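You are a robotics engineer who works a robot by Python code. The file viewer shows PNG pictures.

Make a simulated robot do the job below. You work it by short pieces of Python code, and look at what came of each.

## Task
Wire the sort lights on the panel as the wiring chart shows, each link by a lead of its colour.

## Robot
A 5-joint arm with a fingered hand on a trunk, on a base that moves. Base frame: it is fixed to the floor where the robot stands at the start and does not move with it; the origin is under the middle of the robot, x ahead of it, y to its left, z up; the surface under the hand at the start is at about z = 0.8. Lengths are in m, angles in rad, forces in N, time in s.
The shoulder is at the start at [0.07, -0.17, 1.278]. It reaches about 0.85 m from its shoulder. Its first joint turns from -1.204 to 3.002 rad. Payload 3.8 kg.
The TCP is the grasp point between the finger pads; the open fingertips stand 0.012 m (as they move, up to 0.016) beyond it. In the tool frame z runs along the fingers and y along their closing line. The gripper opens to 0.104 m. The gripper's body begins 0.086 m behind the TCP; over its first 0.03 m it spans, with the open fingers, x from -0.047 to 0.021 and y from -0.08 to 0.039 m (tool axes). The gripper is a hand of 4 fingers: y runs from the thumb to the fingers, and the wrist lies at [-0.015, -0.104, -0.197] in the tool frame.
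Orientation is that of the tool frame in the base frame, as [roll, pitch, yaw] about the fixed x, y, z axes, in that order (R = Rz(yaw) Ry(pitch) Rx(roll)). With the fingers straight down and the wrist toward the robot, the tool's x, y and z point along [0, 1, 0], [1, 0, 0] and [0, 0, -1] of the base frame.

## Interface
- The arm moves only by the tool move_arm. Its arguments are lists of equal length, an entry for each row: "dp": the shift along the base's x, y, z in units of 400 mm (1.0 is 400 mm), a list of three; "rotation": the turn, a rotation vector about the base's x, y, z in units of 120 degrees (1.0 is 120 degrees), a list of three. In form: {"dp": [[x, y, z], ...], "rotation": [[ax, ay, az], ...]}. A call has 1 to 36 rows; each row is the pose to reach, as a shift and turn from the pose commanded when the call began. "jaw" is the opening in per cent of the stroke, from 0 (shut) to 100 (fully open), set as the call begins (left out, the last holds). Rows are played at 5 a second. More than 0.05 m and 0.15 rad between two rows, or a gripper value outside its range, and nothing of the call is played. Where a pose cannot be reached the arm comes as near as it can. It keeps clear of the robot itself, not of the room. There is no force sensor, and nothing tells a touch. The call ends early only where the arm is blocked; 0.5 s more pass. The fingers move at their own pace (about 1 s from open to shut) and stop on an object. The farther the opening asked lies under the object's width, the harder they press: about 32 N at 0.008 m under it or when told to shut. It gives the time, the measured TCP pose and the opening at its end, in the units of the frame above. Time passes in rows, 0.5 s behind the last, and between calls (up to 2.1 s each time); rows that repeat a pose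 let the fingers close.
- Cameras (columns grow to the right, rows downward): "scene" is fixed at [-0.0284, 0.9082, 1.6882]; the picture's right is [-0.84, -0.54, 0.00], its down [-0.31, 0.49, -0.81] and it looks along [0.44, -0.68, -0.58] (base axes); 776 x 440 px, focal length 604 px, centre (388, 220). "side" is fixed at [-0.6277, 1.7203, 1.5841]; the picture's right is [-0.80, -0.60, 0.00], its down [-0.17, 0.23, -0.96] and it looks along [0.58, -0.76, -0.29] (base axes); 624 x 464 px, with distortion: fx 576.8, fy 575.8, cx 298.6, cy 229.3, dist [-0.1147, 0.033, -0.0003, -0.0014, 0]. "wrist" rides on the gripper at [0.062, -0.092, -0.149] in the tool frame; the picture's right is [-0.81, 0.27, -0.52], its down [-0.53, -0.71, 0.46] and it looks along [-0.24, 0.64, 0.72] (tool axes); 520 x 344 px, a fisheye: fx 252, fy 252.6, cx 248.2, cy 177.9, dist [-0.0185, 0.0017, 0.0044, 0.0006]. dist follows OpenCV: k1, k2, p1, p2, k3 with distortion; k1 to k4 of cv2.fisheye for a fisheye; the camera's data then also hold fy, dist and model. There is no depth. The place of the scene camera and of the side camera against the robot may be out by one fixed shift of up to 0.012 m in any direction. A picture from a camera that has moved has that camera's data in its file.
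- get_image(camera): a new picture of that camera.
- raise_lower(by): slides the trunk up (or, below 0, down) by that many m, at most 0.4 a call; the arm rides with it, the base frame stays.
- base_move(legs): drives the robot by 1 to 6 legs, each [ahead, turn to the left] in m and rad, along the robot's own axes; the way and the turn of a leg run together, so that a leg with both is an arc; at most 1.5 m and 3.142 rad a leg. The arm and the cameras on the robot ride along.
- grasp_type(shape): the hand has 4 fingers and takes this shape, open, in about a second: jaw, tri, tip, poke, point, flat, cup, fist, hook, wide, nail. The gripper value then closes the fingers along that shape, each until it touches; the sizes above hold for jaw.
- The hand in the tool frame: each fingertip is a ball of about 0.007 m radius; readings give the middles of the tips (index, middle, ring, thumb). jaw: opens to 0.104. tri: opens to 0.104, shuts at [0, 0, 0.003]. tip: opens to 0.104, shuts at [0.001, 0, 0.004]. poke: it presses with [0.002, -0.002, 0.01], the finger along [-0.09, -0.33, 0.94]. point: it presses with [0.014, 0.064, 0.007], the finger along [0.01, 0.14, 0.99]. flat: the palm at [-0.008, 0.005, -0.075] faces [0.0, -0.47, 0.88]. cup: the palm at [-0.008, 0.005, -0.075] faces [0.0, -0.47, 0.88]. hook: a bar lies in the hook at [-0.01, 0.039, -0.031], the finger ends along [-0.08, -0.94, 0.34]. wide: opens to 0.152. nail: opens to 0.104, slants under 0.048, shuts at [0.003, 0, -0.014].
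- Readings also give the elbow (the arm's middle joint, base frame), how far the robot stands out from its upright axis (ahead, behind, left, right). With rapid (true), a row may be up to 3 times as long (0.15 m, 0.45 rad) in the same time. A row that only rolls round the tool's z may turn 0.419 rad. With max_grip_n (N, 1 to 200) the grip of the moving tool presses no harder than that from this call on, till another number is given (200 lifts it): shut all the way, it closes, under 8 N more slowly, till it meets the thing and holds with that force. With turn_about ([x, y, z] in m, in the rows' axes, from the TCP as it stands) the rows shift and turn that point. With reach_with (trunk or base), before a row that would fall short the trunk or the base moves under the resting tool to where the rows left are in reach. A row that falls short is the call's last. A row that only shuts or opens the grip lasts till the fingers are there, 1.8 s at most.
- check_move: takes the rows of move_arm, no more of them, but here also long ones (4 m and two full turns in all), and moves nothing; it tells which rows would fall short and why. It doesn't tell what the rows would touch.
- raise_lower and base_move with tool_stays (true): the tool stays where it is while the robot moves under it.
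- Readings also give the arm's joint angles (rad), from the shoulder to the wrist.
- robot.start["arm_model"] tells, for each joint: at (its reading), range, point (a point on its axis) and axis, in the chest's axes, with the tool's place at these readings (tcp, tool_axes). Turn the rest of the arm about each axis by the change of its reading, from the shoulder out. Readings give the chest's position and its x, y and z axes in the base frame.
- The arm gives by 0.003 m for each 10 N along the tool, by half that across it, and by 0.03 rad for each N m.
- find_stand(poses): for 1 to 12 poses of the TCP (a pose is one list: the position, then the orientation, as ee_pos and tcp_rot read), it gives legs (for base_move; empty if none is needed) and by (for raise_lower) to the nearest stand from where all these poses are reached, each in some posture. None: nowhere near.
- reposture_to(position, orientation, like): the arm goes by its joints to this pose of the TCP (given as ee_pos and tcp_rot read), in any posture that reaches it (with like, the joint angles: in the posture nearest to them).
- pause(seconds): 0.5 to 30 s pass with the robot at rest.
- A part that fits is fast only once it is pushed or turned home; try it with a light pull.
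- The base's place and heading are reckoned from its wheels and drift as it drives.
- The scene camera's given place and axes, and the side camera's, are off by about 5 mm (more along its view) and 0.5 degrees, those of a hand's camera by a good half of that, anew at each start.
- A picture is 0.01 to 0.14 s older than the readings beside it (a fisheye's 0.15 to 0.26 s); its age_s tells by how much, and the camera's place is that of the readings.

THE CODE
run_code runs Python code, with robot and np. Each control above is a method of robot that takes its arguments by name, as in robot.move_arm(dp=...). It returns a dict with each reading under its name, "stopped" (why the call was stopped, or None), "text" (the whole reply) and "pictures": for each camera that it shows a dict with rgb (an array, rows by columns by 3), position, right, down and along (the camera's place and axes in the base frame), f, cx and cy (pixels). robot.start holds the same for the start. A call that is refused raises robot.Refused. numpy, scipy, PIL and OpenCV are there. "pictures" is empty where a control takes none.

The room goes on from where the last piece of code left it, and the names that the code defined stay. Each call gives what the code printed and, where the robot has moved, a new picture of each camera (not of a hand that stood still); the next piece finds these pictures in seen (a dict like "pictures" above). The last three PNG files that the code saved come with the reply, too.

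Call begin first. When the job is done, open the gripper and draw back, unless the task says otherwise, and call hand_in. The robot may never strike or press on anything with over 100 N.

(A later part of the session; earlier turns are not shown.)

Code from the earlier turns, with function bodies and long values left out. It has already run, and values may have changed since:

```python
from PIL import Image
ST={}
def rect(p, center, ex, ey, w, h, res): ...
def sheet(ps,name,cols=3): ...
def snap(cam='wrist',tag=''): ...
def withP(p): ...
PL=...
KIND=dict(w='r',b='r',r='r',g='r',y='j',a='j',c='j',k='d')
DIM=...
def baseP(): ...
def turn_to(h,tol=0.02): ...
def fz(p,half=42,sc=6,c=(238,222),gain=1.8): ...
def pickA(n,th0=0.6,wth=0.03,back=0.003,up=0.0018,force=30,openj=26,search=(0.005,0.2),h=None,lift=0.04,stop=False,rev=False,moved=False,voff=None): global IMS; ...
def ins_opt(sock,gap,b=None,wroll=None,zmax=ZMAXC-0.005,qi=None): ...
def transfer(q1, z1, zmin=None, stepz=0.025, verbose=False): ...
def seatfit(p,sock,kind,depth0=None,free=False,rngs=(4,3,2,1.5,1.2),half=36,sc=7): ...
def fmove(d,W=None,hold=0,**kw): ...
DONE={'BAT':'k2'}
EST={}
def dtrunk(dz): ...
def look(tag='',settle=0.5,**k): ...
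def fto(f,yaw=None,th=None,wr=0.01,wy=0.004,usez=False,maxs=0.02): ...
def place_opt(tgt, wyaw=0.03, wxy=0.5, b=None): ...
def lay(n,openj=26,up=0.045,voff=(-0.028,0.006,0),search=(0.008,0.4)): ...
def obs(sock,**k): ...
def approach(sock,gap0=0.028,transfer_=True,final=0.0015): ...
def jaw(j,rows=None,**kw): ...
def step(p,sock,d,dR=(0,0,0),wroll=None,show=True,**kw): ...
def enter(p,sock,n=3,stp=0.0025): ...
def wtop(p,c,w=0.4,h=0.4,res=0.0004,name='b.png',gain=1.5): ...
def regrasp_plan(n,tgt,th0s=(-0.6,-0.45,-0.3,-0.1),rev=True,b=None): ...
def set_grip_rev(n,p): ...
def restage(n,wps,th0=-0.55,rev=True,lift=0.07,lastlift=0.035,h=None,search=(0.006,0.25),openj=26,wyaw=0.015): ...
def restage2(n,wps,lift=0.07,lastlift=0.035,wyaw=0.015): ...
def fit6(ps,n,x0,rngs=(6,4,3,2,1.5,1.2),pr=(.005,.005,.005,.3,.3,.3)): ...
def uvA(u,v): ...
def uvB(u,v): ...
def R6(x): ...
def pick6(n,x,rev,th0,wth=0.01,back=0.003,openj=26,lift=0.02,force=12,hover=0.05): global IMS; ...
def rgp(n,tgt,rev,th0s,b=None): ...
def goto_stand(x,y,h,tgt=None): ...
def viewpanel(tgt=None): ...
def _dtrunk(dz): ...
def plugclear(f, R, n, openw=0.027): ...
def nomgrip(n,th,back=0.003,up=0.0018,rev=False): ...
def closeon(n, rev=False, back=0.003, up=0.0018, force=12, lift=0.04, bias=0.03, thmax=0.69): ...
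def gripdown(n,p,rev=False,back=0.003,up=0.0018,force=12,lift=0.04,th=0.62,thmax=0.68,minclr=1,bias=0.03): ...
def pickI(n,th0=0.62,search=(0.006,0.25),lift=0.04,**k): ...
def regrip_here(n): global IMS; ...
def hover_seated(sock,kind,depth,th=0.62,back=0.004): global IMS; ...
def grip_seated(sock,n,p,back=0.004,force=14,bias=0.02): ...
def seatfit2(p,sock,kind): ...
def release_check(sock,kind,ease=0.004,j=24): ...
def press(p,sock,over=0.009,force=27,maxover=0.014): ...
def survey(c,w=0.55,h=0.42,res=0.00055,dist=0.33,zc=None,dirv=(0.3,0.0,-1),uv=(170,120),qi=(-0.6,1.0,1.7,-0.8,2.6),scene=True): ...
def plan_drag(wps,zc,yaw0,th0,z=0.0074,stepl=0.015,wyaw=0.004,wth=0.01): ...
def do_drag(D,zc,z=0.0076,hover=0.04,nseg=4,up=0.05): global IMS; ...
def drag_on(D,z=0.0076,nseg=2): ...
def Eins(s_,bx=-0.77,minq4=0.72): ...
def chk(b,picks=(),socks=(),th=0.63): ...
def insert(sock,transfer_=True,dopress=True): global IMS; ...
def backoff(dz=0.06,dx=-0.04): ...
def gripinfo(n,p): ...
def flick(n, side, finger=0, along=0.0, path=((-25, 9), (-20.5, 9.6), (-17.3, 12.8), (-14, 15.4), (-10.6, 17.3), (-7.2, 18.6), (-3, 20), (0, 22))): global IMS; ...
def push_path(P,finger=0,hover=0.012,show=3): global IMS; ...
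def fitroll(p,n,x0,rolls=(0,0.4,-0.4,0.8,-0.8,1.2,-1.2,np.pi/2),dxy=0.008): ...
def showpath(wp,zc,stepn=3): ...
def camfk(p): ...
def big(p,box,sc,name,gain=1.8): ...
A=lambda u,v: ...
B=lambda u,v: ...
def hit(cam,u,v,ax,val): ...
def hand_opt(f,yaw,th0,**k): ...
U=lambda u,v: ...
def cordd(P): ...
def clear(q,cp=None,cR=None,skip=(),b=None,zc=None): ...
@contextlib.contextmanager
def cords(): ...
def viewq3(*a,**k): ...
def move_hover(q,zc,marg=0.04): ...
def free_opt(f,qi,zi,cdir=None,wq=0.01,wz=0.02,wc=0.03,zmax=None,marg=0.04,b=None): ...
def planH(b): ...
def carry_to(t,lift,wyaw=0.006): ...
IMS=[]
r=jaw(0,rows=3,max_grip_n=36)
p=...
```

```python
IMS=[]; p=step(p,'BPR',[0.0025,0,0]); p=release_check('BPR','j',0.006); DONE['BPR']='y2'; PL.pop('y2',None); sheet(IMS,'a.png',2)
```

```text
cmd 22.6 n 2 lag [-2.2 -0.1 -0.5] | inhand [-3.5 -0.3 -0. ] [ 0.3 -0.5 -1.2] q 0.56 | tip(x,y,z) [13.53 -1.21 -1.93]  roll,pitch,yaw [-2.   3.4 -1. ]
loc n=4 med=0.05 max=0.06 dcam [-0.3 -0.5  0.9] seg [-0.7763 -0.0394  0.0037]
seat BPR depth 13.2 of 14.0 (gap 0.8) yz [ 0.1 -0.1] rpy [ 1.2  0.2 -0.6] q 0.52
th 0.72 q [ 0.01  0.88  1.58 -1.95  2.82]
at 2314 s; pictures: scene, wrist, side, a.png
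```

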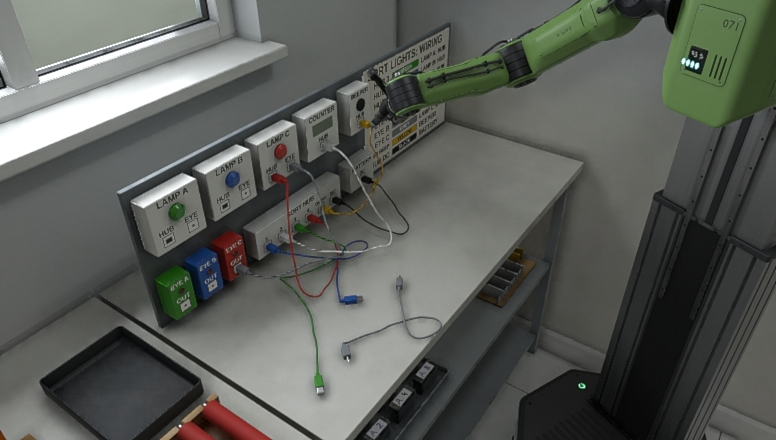

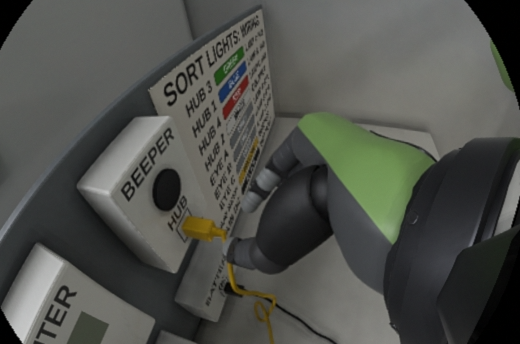

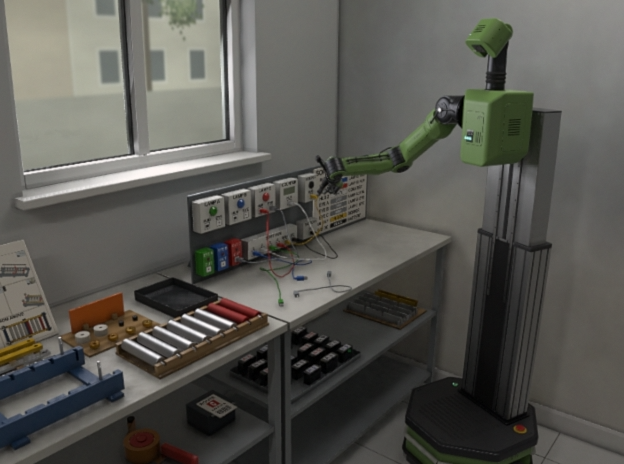

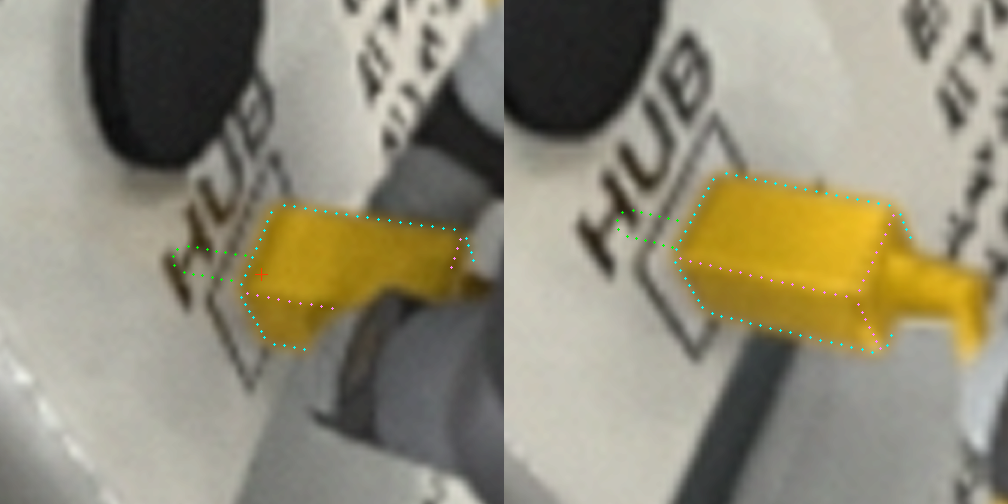

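```python
backoff(0.05,-0.08)
q=viewq3([0.0,-0.38,0.98],0.36,[1,-0.25,-0.35],uv=(160,130),qi=ST['q'],zc=ST['cp'][2],marg=0.06,wd=0.03); move_hover(q,ST['cp'][2]); p=look()
im=rect(withP(p),[0.0,-0.4,0.97],[0,-1,0],[0,0,-1],0.46,0.38,0.0005); Image.fromarray(np.clip(im*1.5,0,255).astype(np.uint8)).save('b.png')
p=goto_stand(-0.81,0.62,0.4)
chk(baseP(),['c2'],[]); chk((*baseP()[:2],0.55),[],['EB'])
```

```text
view q [-1.1   1.4   2.12 -1.95  1.55] tcp [-0.174 -0.378  1.107] cam [-0.317 -0.26   1.102] pix [161. 129.] [(0.27, 'cam'), (0.114, 'tip'), (0.248, 'upper')]
  path [(0.257, 'tip'), (0.084, 'tip')] ends (0.085, 'tip') (0.114, 'tip')
localize: too few 0
  path [(0.157, 'tip'), (0.103, 'tip')] ends (0.114, 'tip') (0.298, 'ring')
base [-0.8065  0.6318  0.3994] t 2343.1
view q [ 0.02  0.42  1.58 -1.1   2.95] tcp [-0.163  0.471  0.94 ] cam [-0.248  0.443  1.102] pix [143.  98.] [(0.054, 'ring'), (0.048, 'palm2'), (1.07, 'upper')]
  path [(0.054, 'ring'), (0.048, 'palm2')] ends (0.233, 'palm2') (0.048, 'palm2')
loc n=15 med=0.07 max=0.12 dcam [-11.5  -7.2  -0.1] seg [-0.793  -0.0405 -0.0074]
base [-0.8157  0.6313  0.3887]
stand [-0.82  0.63  0.39]
   c2 q [ 0.23  0.84  0.76 -1.46  2.77] zc 1.282 err [-0.  0.  0.] dyaw 0.00 th 0.63 roll 0.00 [(10, 'table')] [(0.032, 'palm2'), (0.196, 'cam'), (0.798, 'palm2')]
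stand [-0.82  0.63  0.55]
   EB q [ 0.31  0.87  1.27 -1.39  2.14] zc 1.200 err [-0. -0.  0.] dyaw 0.00 th 0.63 roll 0.00
   EB q [ 0.66  0.89  1.17 -1.55  1.83] zc 1.089 err [-0.5 -0.3  0. ] dyaw 0.01 th 0.56 roll 0.02
at 2349 s; pictures: scene, wrist, side, b.png
```

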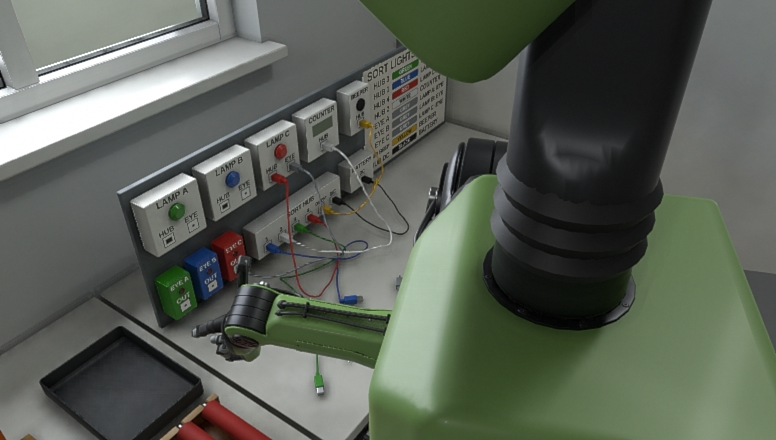

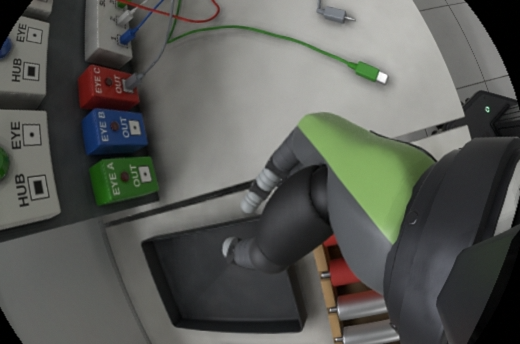

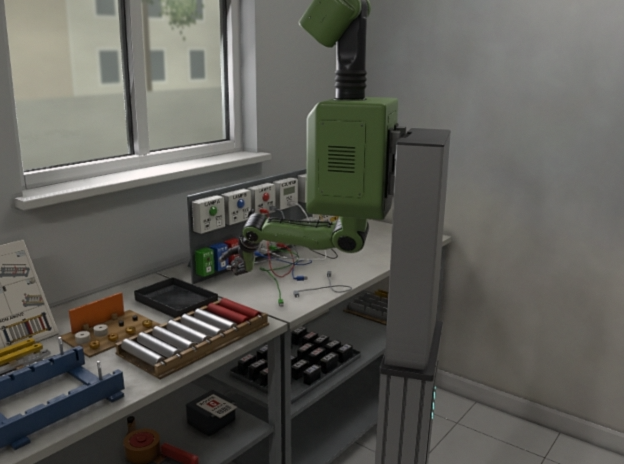

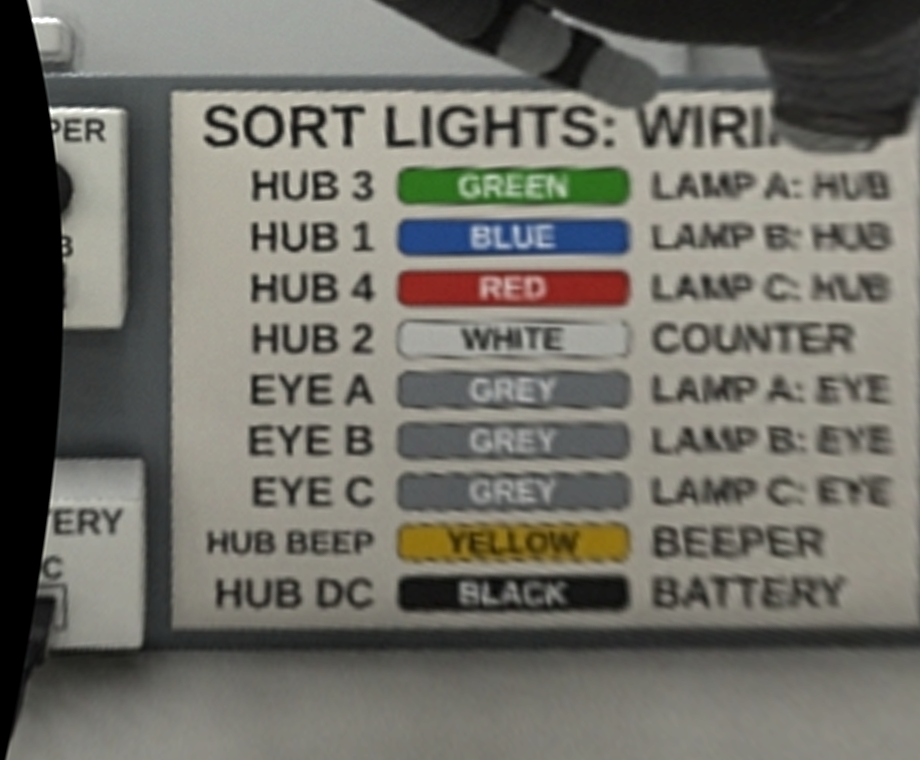

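```python
dtrunk(0.05)
p=pickA('c2',th0=0.62,stop=True,search=(0.012,0.3))
```

```text
pick c2 q [ 0.27  0.84  0.73 -1.48  2.76] zc 1.278 err [-0.  0.  0.] dyaw 0.00 th 0.62 roll 0.00
  path [(0.13, 'tip'), (0.029, 'tip')] ends (0.043, 'tip') (0.128, 'tip')
localize: too few 0
c2 [-0.2798  0.0476 -1.0153] moved [-1.5 -2.2  0.8] score 7.7 q 0.42
at 2356 s; pictures: scene, wrist, side, a.png
```

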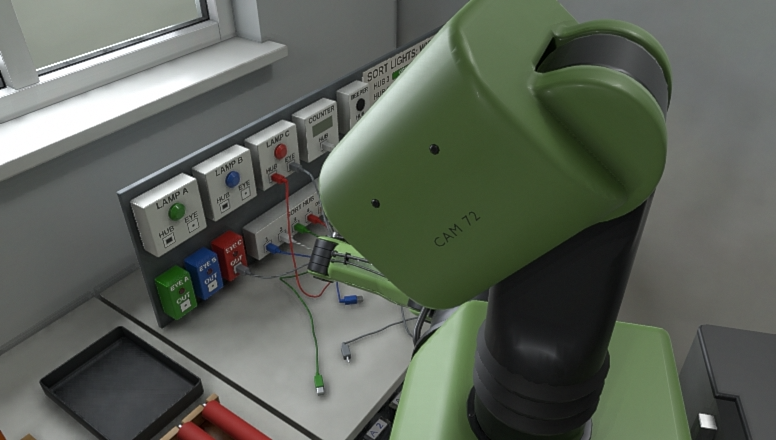

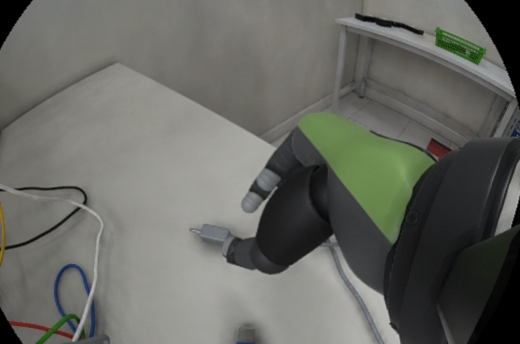

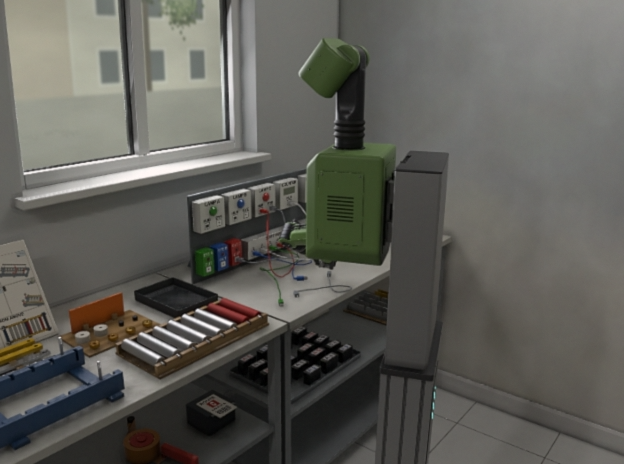

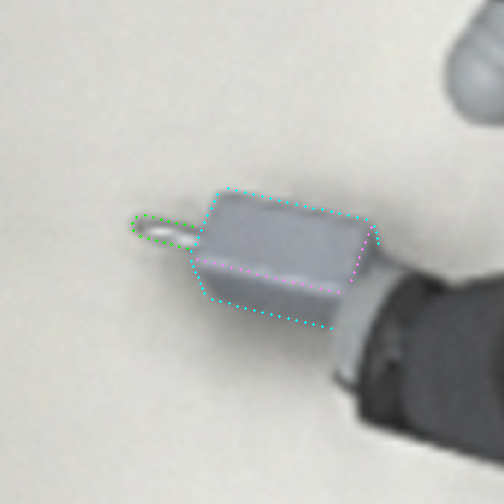

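```python
p=gripdown('c2',p,th=0.62,back=0.0035,up=0.0014); gripinfo('c2',p)
```

```text
replan q [ 0.24  0.84  0.74 -1.43  2.75] zc 1.287 err [-0.  0.  0.] dyaw 0.00 th 0.62 roll 0.00
clear [(11, 'table')]
localize: too few 0
  align d [ 0.6 -0.5  0. ] dR [ 1. -2. -1.] dz 0.0 left [0. 1. 0.]
localize: too few 0
err(along,left,up) [-0.4 -0.3 19.9] dyaw 0.001 th 0.62 roll -0.000
localize: too few 0
c2 [-0.28    0.0476 -1.0463] moved [-0.2 -0.  -1.8] score 0.0 q 0.28
err(along,left,up) [-0.2 -0.1  0.1] dyaw 0.033 th 0.62 roll 0.001
  square: dz -6.5 left [0.001 0.    0.   ]
localize: too few 0
c2 [-0.2791  0.0483 -1.0461] moved [0.9 0.7 0. ] score 0.0 q 0.33
err(along,left,up) [ 0.2 -1.  -0.3] dyaw -0.000 th 0.62 roll 0.003
grip 0.008 [0.0016, 0.0109, 0.0042] [0.0014, -0.0125, 0.003]
localize: too few 0
c2 [-0.2782  0.0489 -1.0233] moved [0.9 0.6 1.3] score 5.4 q 0.39
localize: too few 0
grip 0.0055
grip: pinch in plug frame [-3.3 -2.2  1.1] yaw in hand -0.027 q 0.35
  inhand d(mm) [-0.5 -0.   0. ] rot(deg r,p,y) [0.  2.5 0.2] q 0.45
skew 0.025 pinch [-2.8 -2.2  1.1] th 0.67
at 2369 s; pictures: scene, wrist, side, a.png, g.png
```

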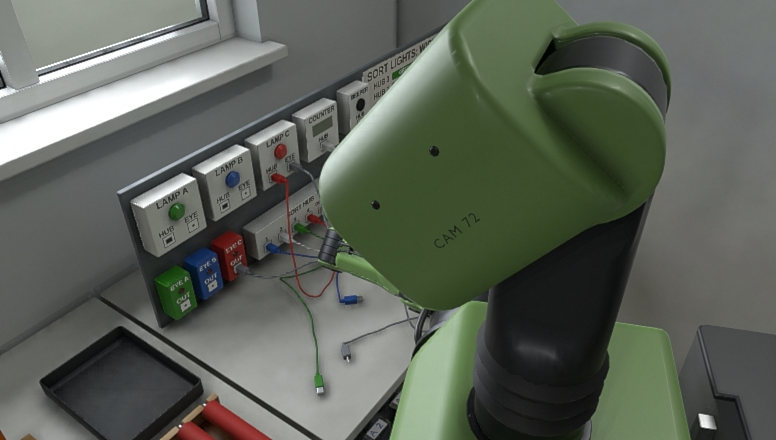

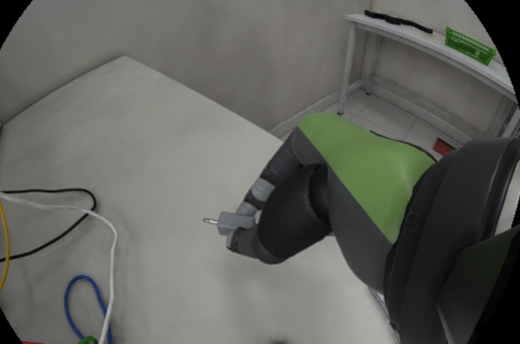

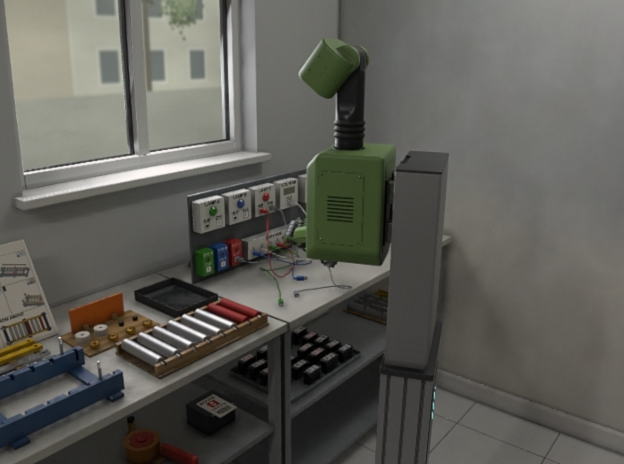

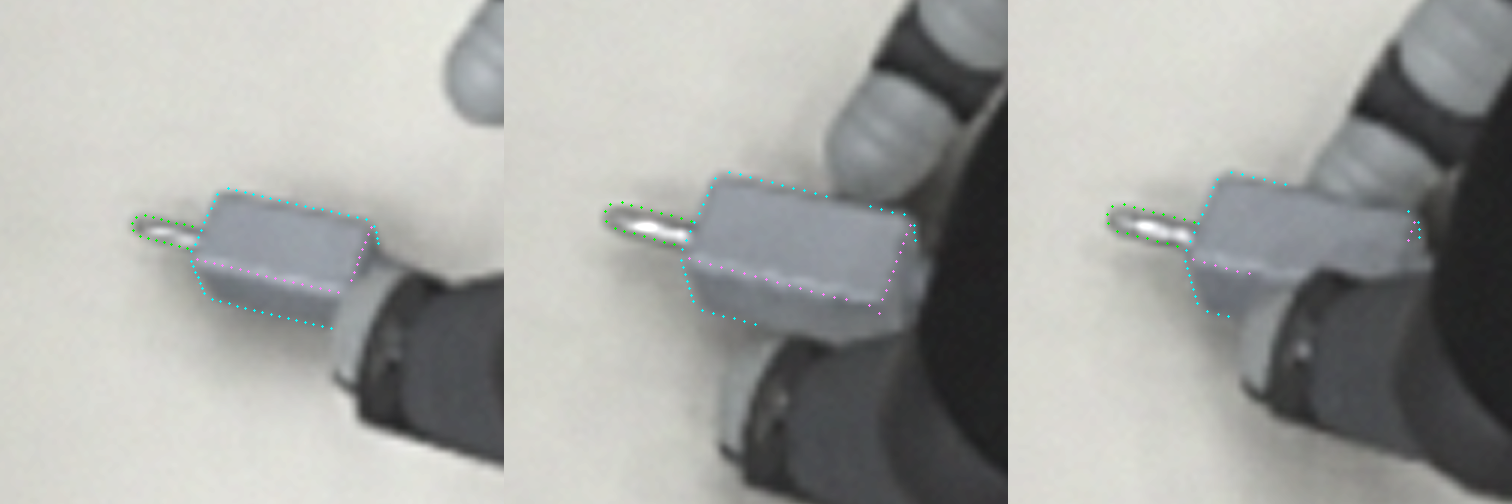

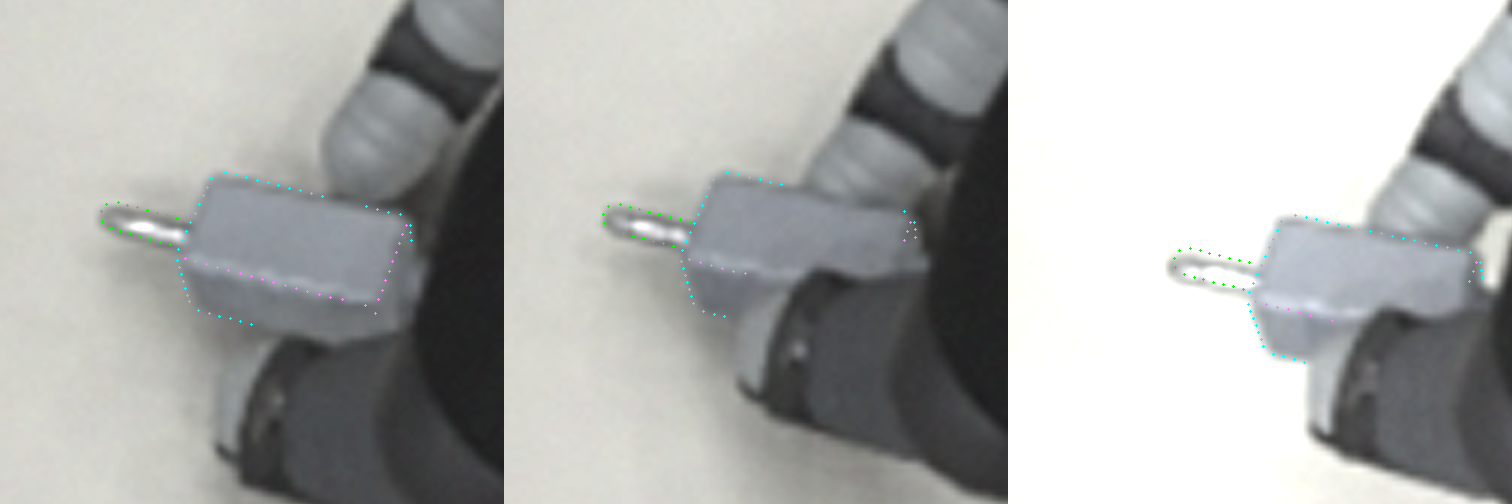

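```python
jaw(0,rows=2,max_grip_n=14); dtrunk(0.06)
carry_to([-0.31,0.17,-0.4],0.12,wyaw=0.01)
turn_to(0.6,0.02); EST.clear(); p=look(); print(baseP())
q1,z1=ins_opt('EB',0.06); transfer(q1,z1+0.035,verbose=True); IMS=[]; p=obs('EB'); sheet(IMS[-1:],'a.png',1)
```

```text
place q [-0.44  0.92  1.63 -1.42  2.88] zc 1.285 err [-0. -0.  0.] dyaw -0.00 th 0.67 roll 0.00 want th 0.67
   at [-0.315  0.166  0.929] [-0.38  0.67 -0.01]
loc n=21 med=0.09 max=0.35 dcam [2.8 0.9 0.9] seg [-0.7905 -0.0396 -0.0073]
[-0.8154  0.6312  0.5982]
ins EB q [-0.01  0.89  1.32 -1.23  2.43] zc 1.287 err [ 0.  0. -0.] [-0. -0. -0.] [(0.058, 'ring'), (0.102, 'thumb'), (1.002, 'palm2')]
    [-0.193  0.29   0.93 ]
    [-0.159  0.298  0.921]
    [-0.124  0.306  0.912]
    [-0.09   0.315  0.904]
  inhand d(mm) [-0.1 -0.6  0. ] rot(deg r,p,y) [-0.3  3.4 -0.3] q 0.44
tip(x,y,z) [-59.93  -0.48  35.63]  roll,pitch,yaw [-0.4  1.2 -0.5] n 14
at 2390 s; pictures: scene, wrist, side, a.png
```

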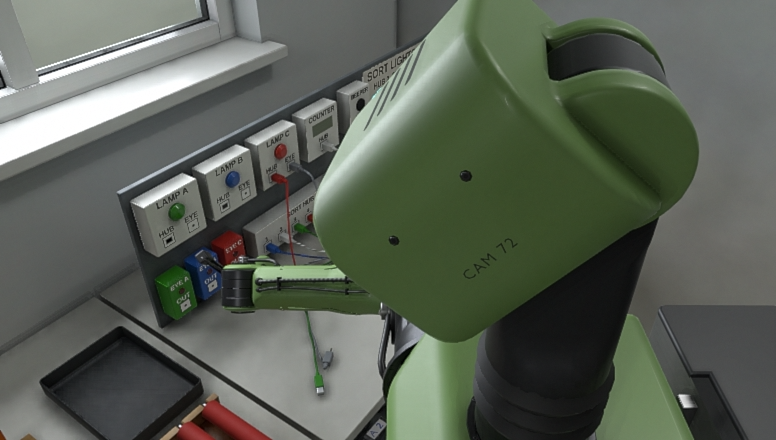

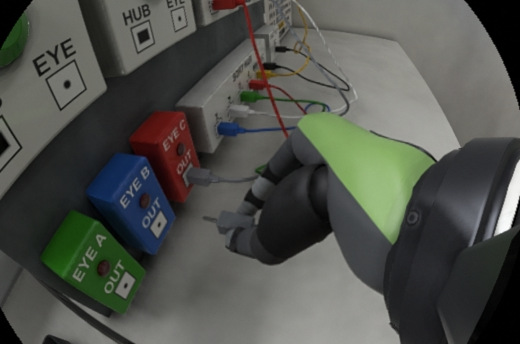

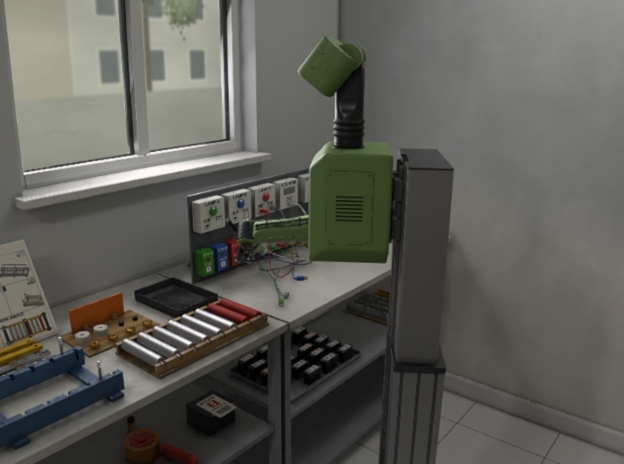

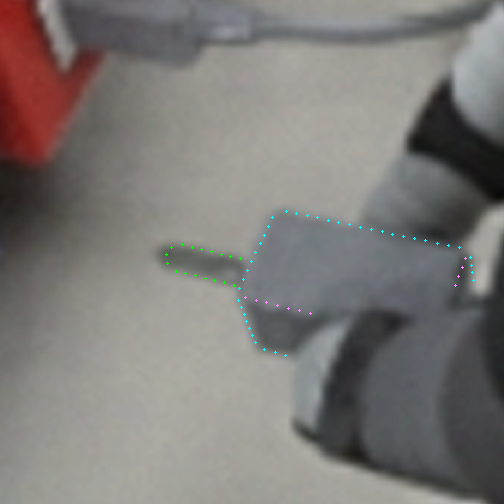

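```python
p=insert('EB',dopress=False); print(ST['r']['grip_width'],ST['r']['fingertips'][0],ST['r']['fingertips'][3])
```

```text
ins EB q [ 0.1   0.89  1.23 -1.19  2.34] zc 1.266 err [ 0.  0. -0.] [-0. -0. -0.] [(0.057, 'ring'), (0.071, 'thumb'), (1.002, 'palm2')]
  inhand d(mm) [ 0.  -0.3  0. ] rot(deg r,p,y) [-0.2  4.5  0.1] q 0.40
tip(x,y,z) [-28.54   0.67  -0.16]  roll,pitch,yaw [-0.1  1.1  0.4] n 9
  move [16.5 -0.7  0.2] dz -20.7 left deg [0. 0. 0.]
  inhand d(mm) [ 0.  -0.6  0.1] rot(deg r,p,y) [-0.1  2.  -0.2] q 0.31
tip(x,y,z) [-11.27  -0.45   1.39]  roll,pitch,yaw [ 0.4 -2.3 -0.4] n 9
  move [ 1.3  0.5 -1.4] dz 7.2 left deg [-0. -0. -0.]
  inhand d(mm) [-0.  -0.4  0.1] rot(deg r,p,y) [-0.   2.7  0. ] q 0.28
tip(x,y,z) [-9.76  0.03  0.15]  roll,pitch,yaw [-0.1  0.4  0.2] n 8
  move [ 5.8 -0.  -0.1] dz 0.0 left deg [0.8 0.  0. ]
  inhand d(mm) [ 0.3 -0.6  0.1] rot(deg r,p,y) [-0.1  2.   0. ] q 0.33
tip(x,y,z) [-4.15 -0.08  0.22]  roll,pitch,yaw [ 0.5 -0.6  0.1] n 7
  move [ 2.6  0.1 -0.2] dz 0.0 left deg [0.6 0.  0. ]
  inhand d(mm) [ 0.3 -0.5  0. ] rot(deg r,p,y) [-0.3  1.6 -0. ] q 0.35
tip(x,y,z) [-0.86  0.28 -0.38]  roll,pitch,yaw [ 0.5 -0.3  0.1] n 8
hand th 0.65 q [ 0.25  0.87  1.11 -1.18  2.22]
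cmd 1.6 n 8 lag [-0.2 -0.2  0.5] | inhand [-0.1 -0.2 -0. ] [-0.2  0.9 -0.2] q 0.28 | tip(x,y,z) [ 1.38 -0.28 -0.37]  roll,pitch,yaw [ 0.5  0.5 -0.2]
cmd 4.1 n 6 lag [-0.6 -0.1 -0.3] | inhand [-0.7 -0.3  0. ] [ 0.   0.4 -1.1] q 0.29 | tip(x,y,z) [ 2.72 -0.88 -0.36]  roll,pitch,yaw [ 0.9  0.1 -1. ]
cmd 6.6 n 6 lag [-0.4 -1.7  0.6] | inhand [ 1.6 -1.   0. ] [ 0.1 -1.1 -1.4] q 0.15 | tip(x,y,z) [ 7.05 -3.52  1.09]  roll,pitch,yaw [ 1.3 -1.5 -1.7]
entered True
0.008 [0.0072, 0.0101, 0.0052] [-0.0003, -0.0105, 0.0017]
at 2413 s; pictures: scene, wrist, side, a.png
```

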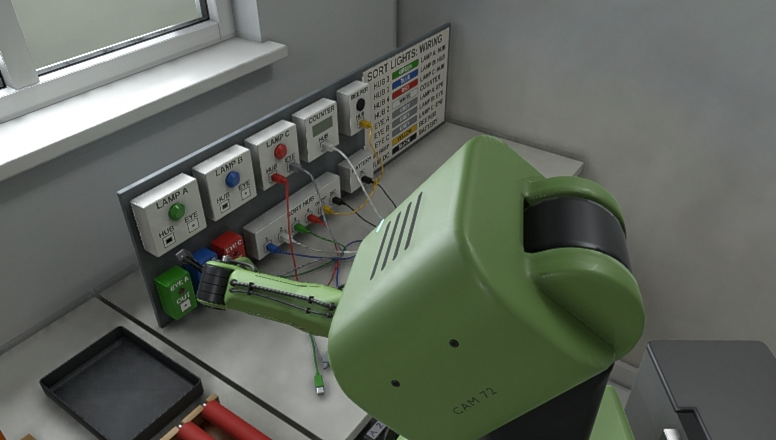

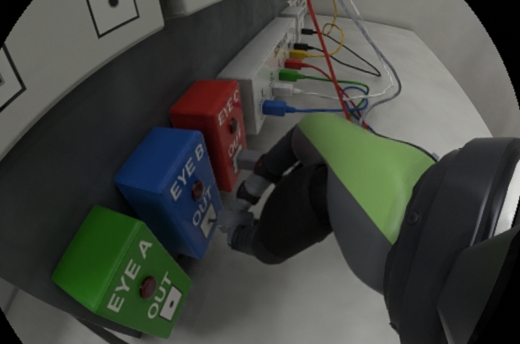

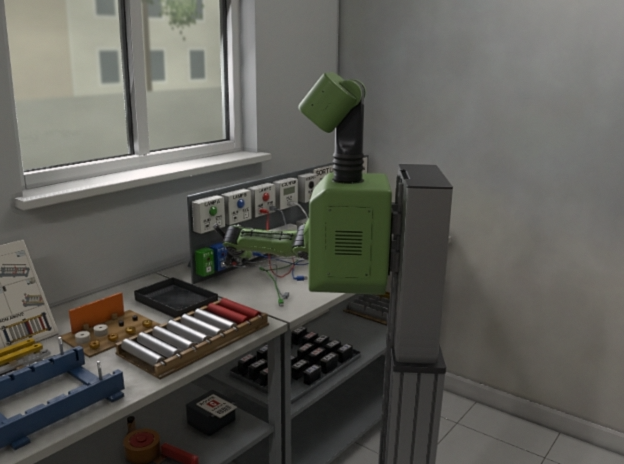

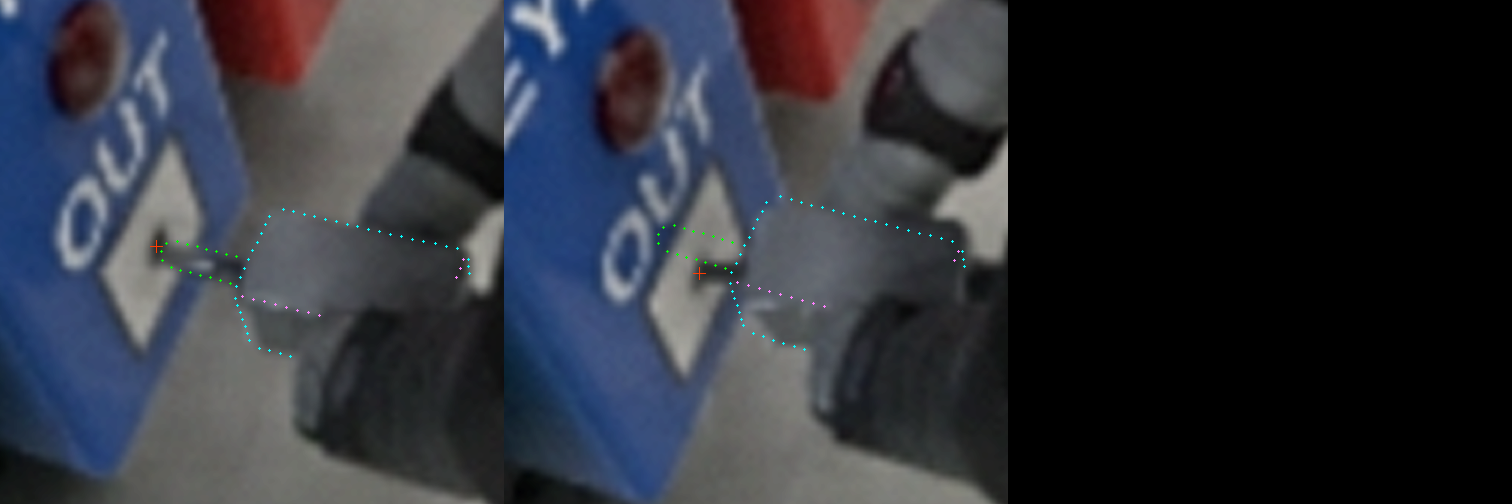

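```python
IMS=[]
for i in range(3):
    fmove([0.0022,0,0],hold=2); a=snap(); IMS.append(fz(a,half=36,sc=7,c=(226,218),gain=2.2)); print(ST['r']['grip_width'],ST['r']['fingertips'][0],ST['r']['fingertips'][3])
    if ST['r']['grip_width']<0.003 or ST['r']['fingertips'][0][0]>0.012: break
sheet(IMS,'a.png',3)
```

```text
0.0067 [0.0043, 0.0104, 0.0048] [-0.0027, -0.0103, 0.0019]
0.0067 [0.0039, 0.0104, 0.0035] [-0.0027, -0.0103, 0.0019]
0.0067 [0.0039, 0.0104, 0.0035] [-0.0037, -0.011, 0.0018]
at 2416 s; pictures: scene, wrist, side, a.png
```

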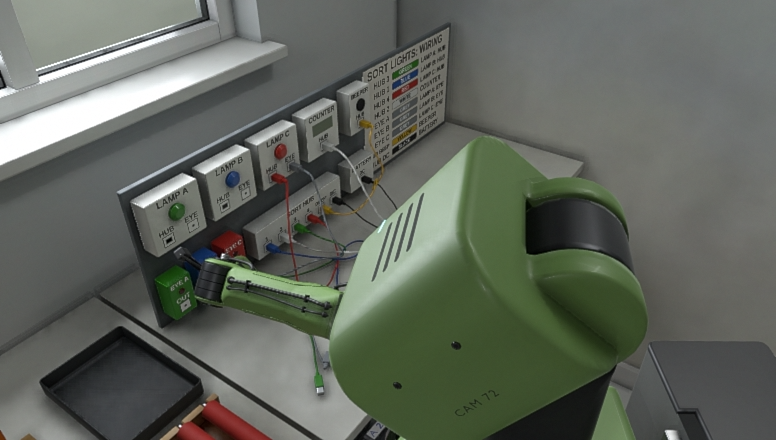

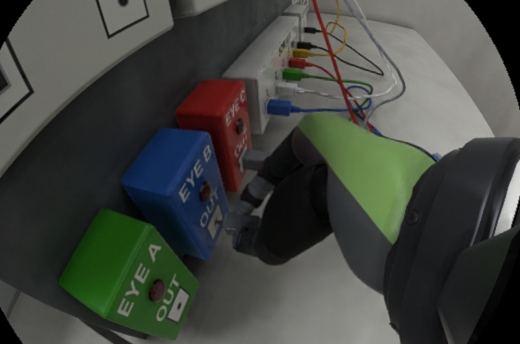

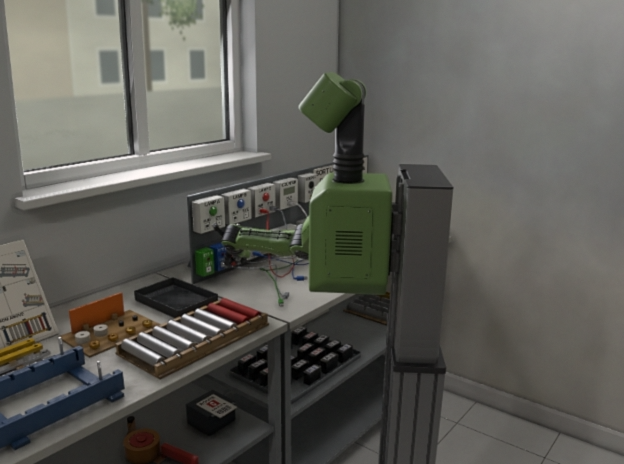

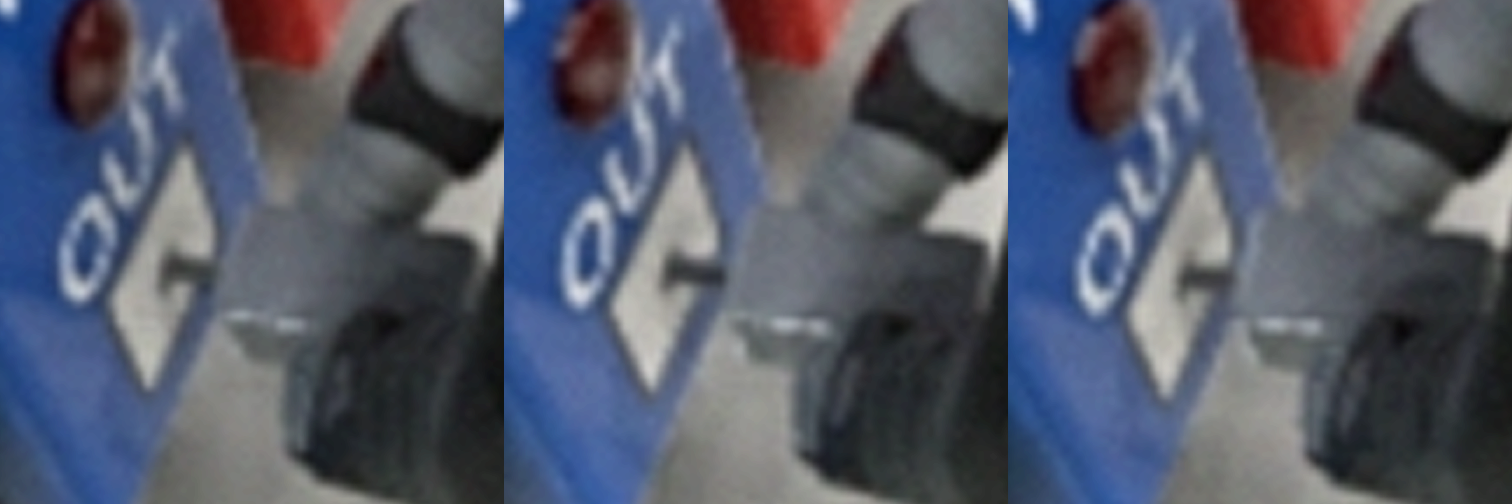

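```python
IMS=[]; r=jaw(0,rows=3,max_grip_n=28); a=snap(); IMS.append(fz(a,half=36,sc=7,c=(226,218),gain=2.2)); print(r['grip_width'],r['fingertips'][0],r['fingertips'][3])
for i in range(2):
    fmove([0.0025,0,0],hold=2); a=snap(); IMS.append(fz(a,half=36,sc=7,c=(226,218),gain=2.2)); print(ST['r']['grip_width'],ST['r']['fingertips'][0],ST['r']['fingertips'][3])
    if ST['r']['grip_width']<0.002 or ST['r']['fingertips'][0][0]>0.012: break
sheet(IMS,'a.png',3)
```

```text
0.0049 [0.0024, 0.0089, 0.0037] [-0.0037, -0.011, 0.0018]
0.0048 [0.0012, 0.0094, 0.0041] [-0.004, -0.0113, 0.0022]
0.0048 [0.0012, 0.0094, 0.0041] [-0.006, -0.0114, 0.0023]
at 2418 s; pictures: scene, wrist, side, a.png
```

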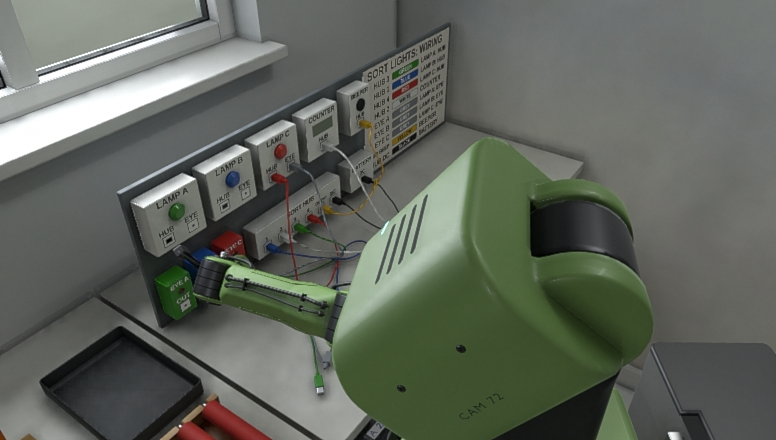

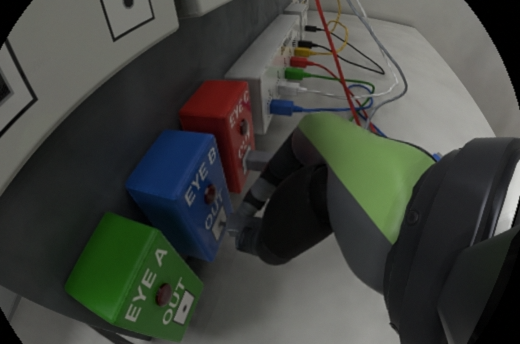

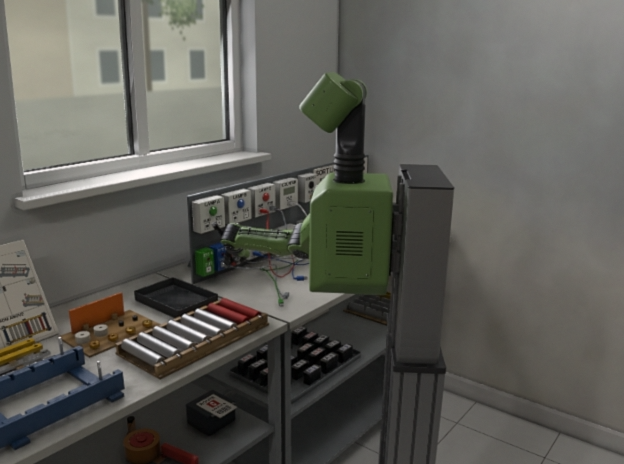

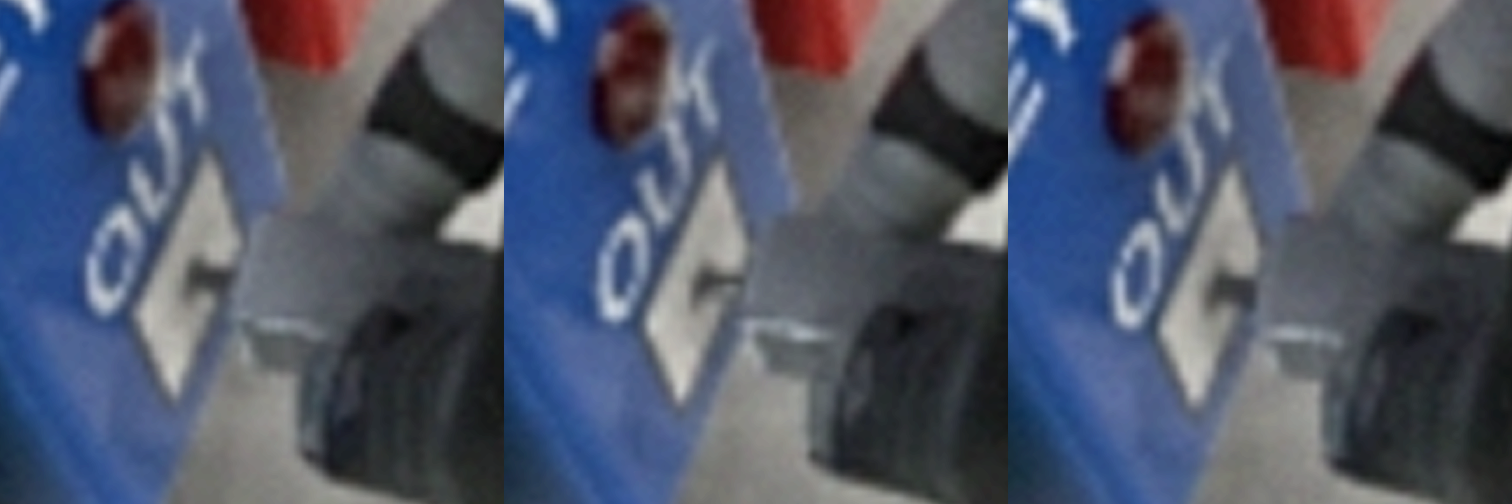

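```python
IMS=[]; p=release_check('EB','j',0.007); IMS.extend(seatfit(p,'EB','j',depth0=0.006)); sheet(IMS,'a.png',2); print(ST['seat'])
```

```text
loc n=9 med=0.13 max=0.28 dcam [-0.7 -0.5  0.5] seg [-0.7912 -0.0399 -0.0072]
seat EB depth 6.1 of 14.0 (gap 7.9) yz [0. 0.] rpy [-2.5 -0.4 -0.1] q 0.42
th 0.66 q [ 0.12  0.9   1.27 -1.26  2.32]
seat EB depth 6.1 of 14.0 (gap 7.9) yz [0. 0.] rpy [-2.4 -0.4 -0.1] q 0.42
[ 0.0061  0.      0.     -0.0417 -0.0064 -0.0017]
at 2423 s; pictures: scene, wrist, side, a.png
```

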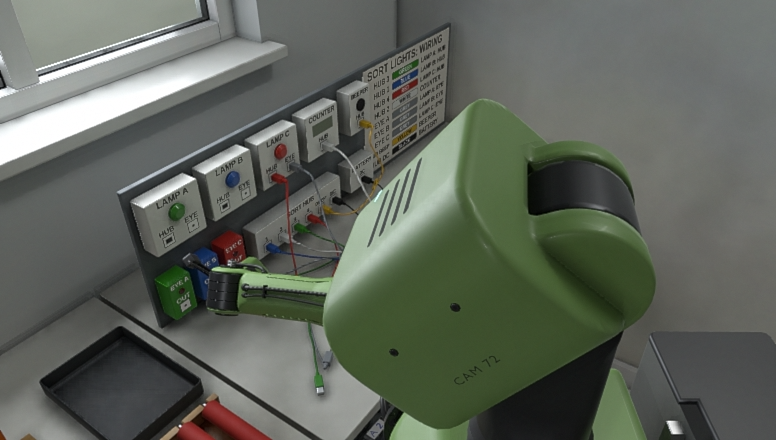

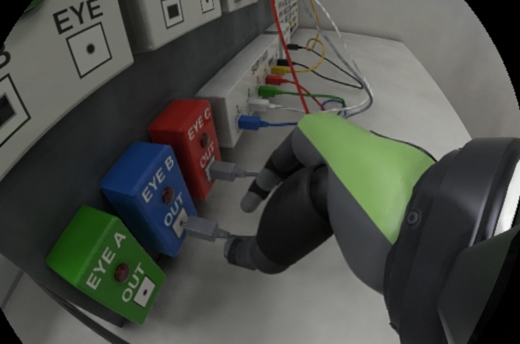

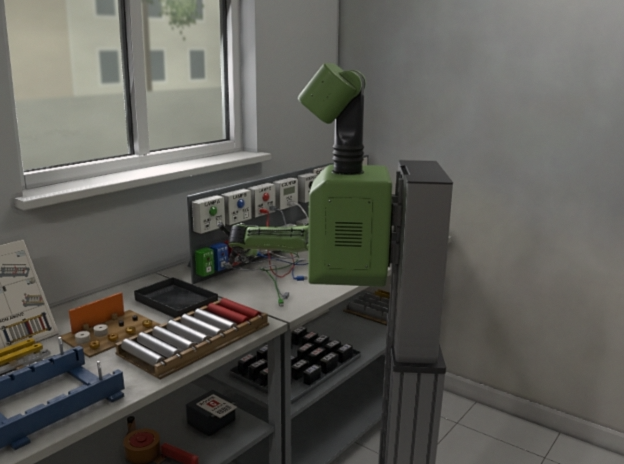

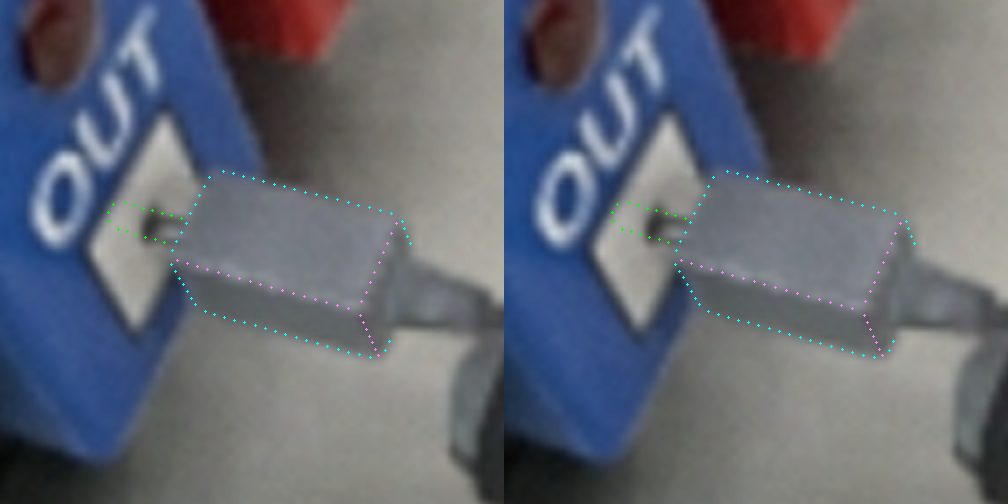

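```python
def repush(sock,n,p,extra=0.0085,back=0.005,force=36):
    global IMS
    IMS=[]; kind=KIND[n[0]]; gap=DIM[kind]['tl']-ST['seat'][0]; ST['seat'][2]-=0.0007
    p=grip_seated(sock,n,p,back=back,force=14,bias=0.0)
    r=jaw(0,rows=3,max_grip_n=force); print(r['grip_width'],r['fingertips'][0],r['fingertips'][3])
    tot=gap+extra; k=int(np.ceil(tot/0.003))
    for i in range(k):
        p=step(p,sock,[tot/k,0,0],show=i>=k-3)
        if ST['r']['grip_width']<0.002 or ST['q'][2]<0.45: print('STOP'); break
    p=release_check(sock,kind,0.006); sheet(IMS[-6:],'a.png',3); return p
p=repush('EB','c2',p)
```

```text
align d [30.5  0.9 -0.4] dR [ 17.   0. -19.] dz 0.0 left [25. 39. 14.]
err(along,left,up) [-0.6 -0.9 19.7] dyaw 0.014 th 0.63 roll 0.025
err(along,left,up) [-0.2 -0.4 -0.6] dyaw 0.017 th 0.63 roll 0.030
grip 0.0116 [0.0011, 0.0129, 0.0045] [0.0003, -0.0115, 0.0023]
  inhand d(mm) [ 0.7 -0.2  0. ] rot(deg r,p,y) [ 0.1 -0.6 -0.1] q 0.29
tip(x,y,z) [ 6.79 -0.21 -0.23]  roll,pitch,yaw [-2.2 -1.  -0.2]
0.0095 [0.0011, 0.0129, 0.0045] [0.0009, -0.0102, 0.0017]
cmd 9.5 n 4 lag [-1.7  0.2 -0.4] | inhand [-0.6 -0.4  0. ] [ 0.3 -1.1  0.2] q 0.36 | tip(x,y,z) [ 7.2  -0.28  0.  ]  roll,pitch,yaw [-1.7 -1.8  0. ]
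cmd 12.3 n 3 lag [-2.  -0.4 -0.2] | inhand [-1.5 -0.5  0. ] [ 0.2 -0.8  0.6] q 0.33 | tip(x,y,z) [ 7.07 -0.47 -0.39]  roll,pitch,yaw [-1.5 -1.4  0.1]
cmd 15.0 n 3 lag [-1.9 -0.6  0.4] | inhand [-2.1 -0.2  0. ] [ 0.2 -0.4  0.8] q 0.27 | tip(x,y,z) [ 7.33 -0.71 -0.22]  roll,pitch,yaw [-1.4 -0.9  0.2]
cmd 17.7 n 6 lag [-0.9  0.1  0.3] | inhand [-3.7 -0.7  0. ] [ 0.1 -0.6  1.4] q 0.33 | tip(x,y,z) [ 7.49 -0.67  0.18]  roll,pitch,yaw [-1.2 -0.9  0.7]
cmd 20.5 n 6 lag [-0.7 -0.   0.5] | inhand [-4.2 -0.7  0. ] [-0.1  0.7  1.1] q 0.26 | tip(x,y,z) [ 8.96 -0.95 -0.08]  roll,pitch,yaw [-1.1  0.4  0.3]
cmd 23.2 n 6 lag [-1.3 -0.   0.2] | inhand [-5.1 -0.7  0. ] [-0.2  1.   1.6] q 0.22 | tip(x,y,z) [ 9.54 -0.74 -0.05]  roll,pitch,yaw [-1.   1.   0.6]
loc n=8 med=0.13 max=0.47 dcam [0.7 0.5 0.8] seg [-0.7916 -0.04   -0.0072]
seat EB depth 7.0 of 14.0 (gap 7.0) yz [-0.1  0.1] rpy [-1.2  0.5  1.2] q 0.38
th 0.63 q [ 0.17  0.88  1.22 -1.28  2.28]
at 2443 s; pictures: scene, wrist, side, a.png
```

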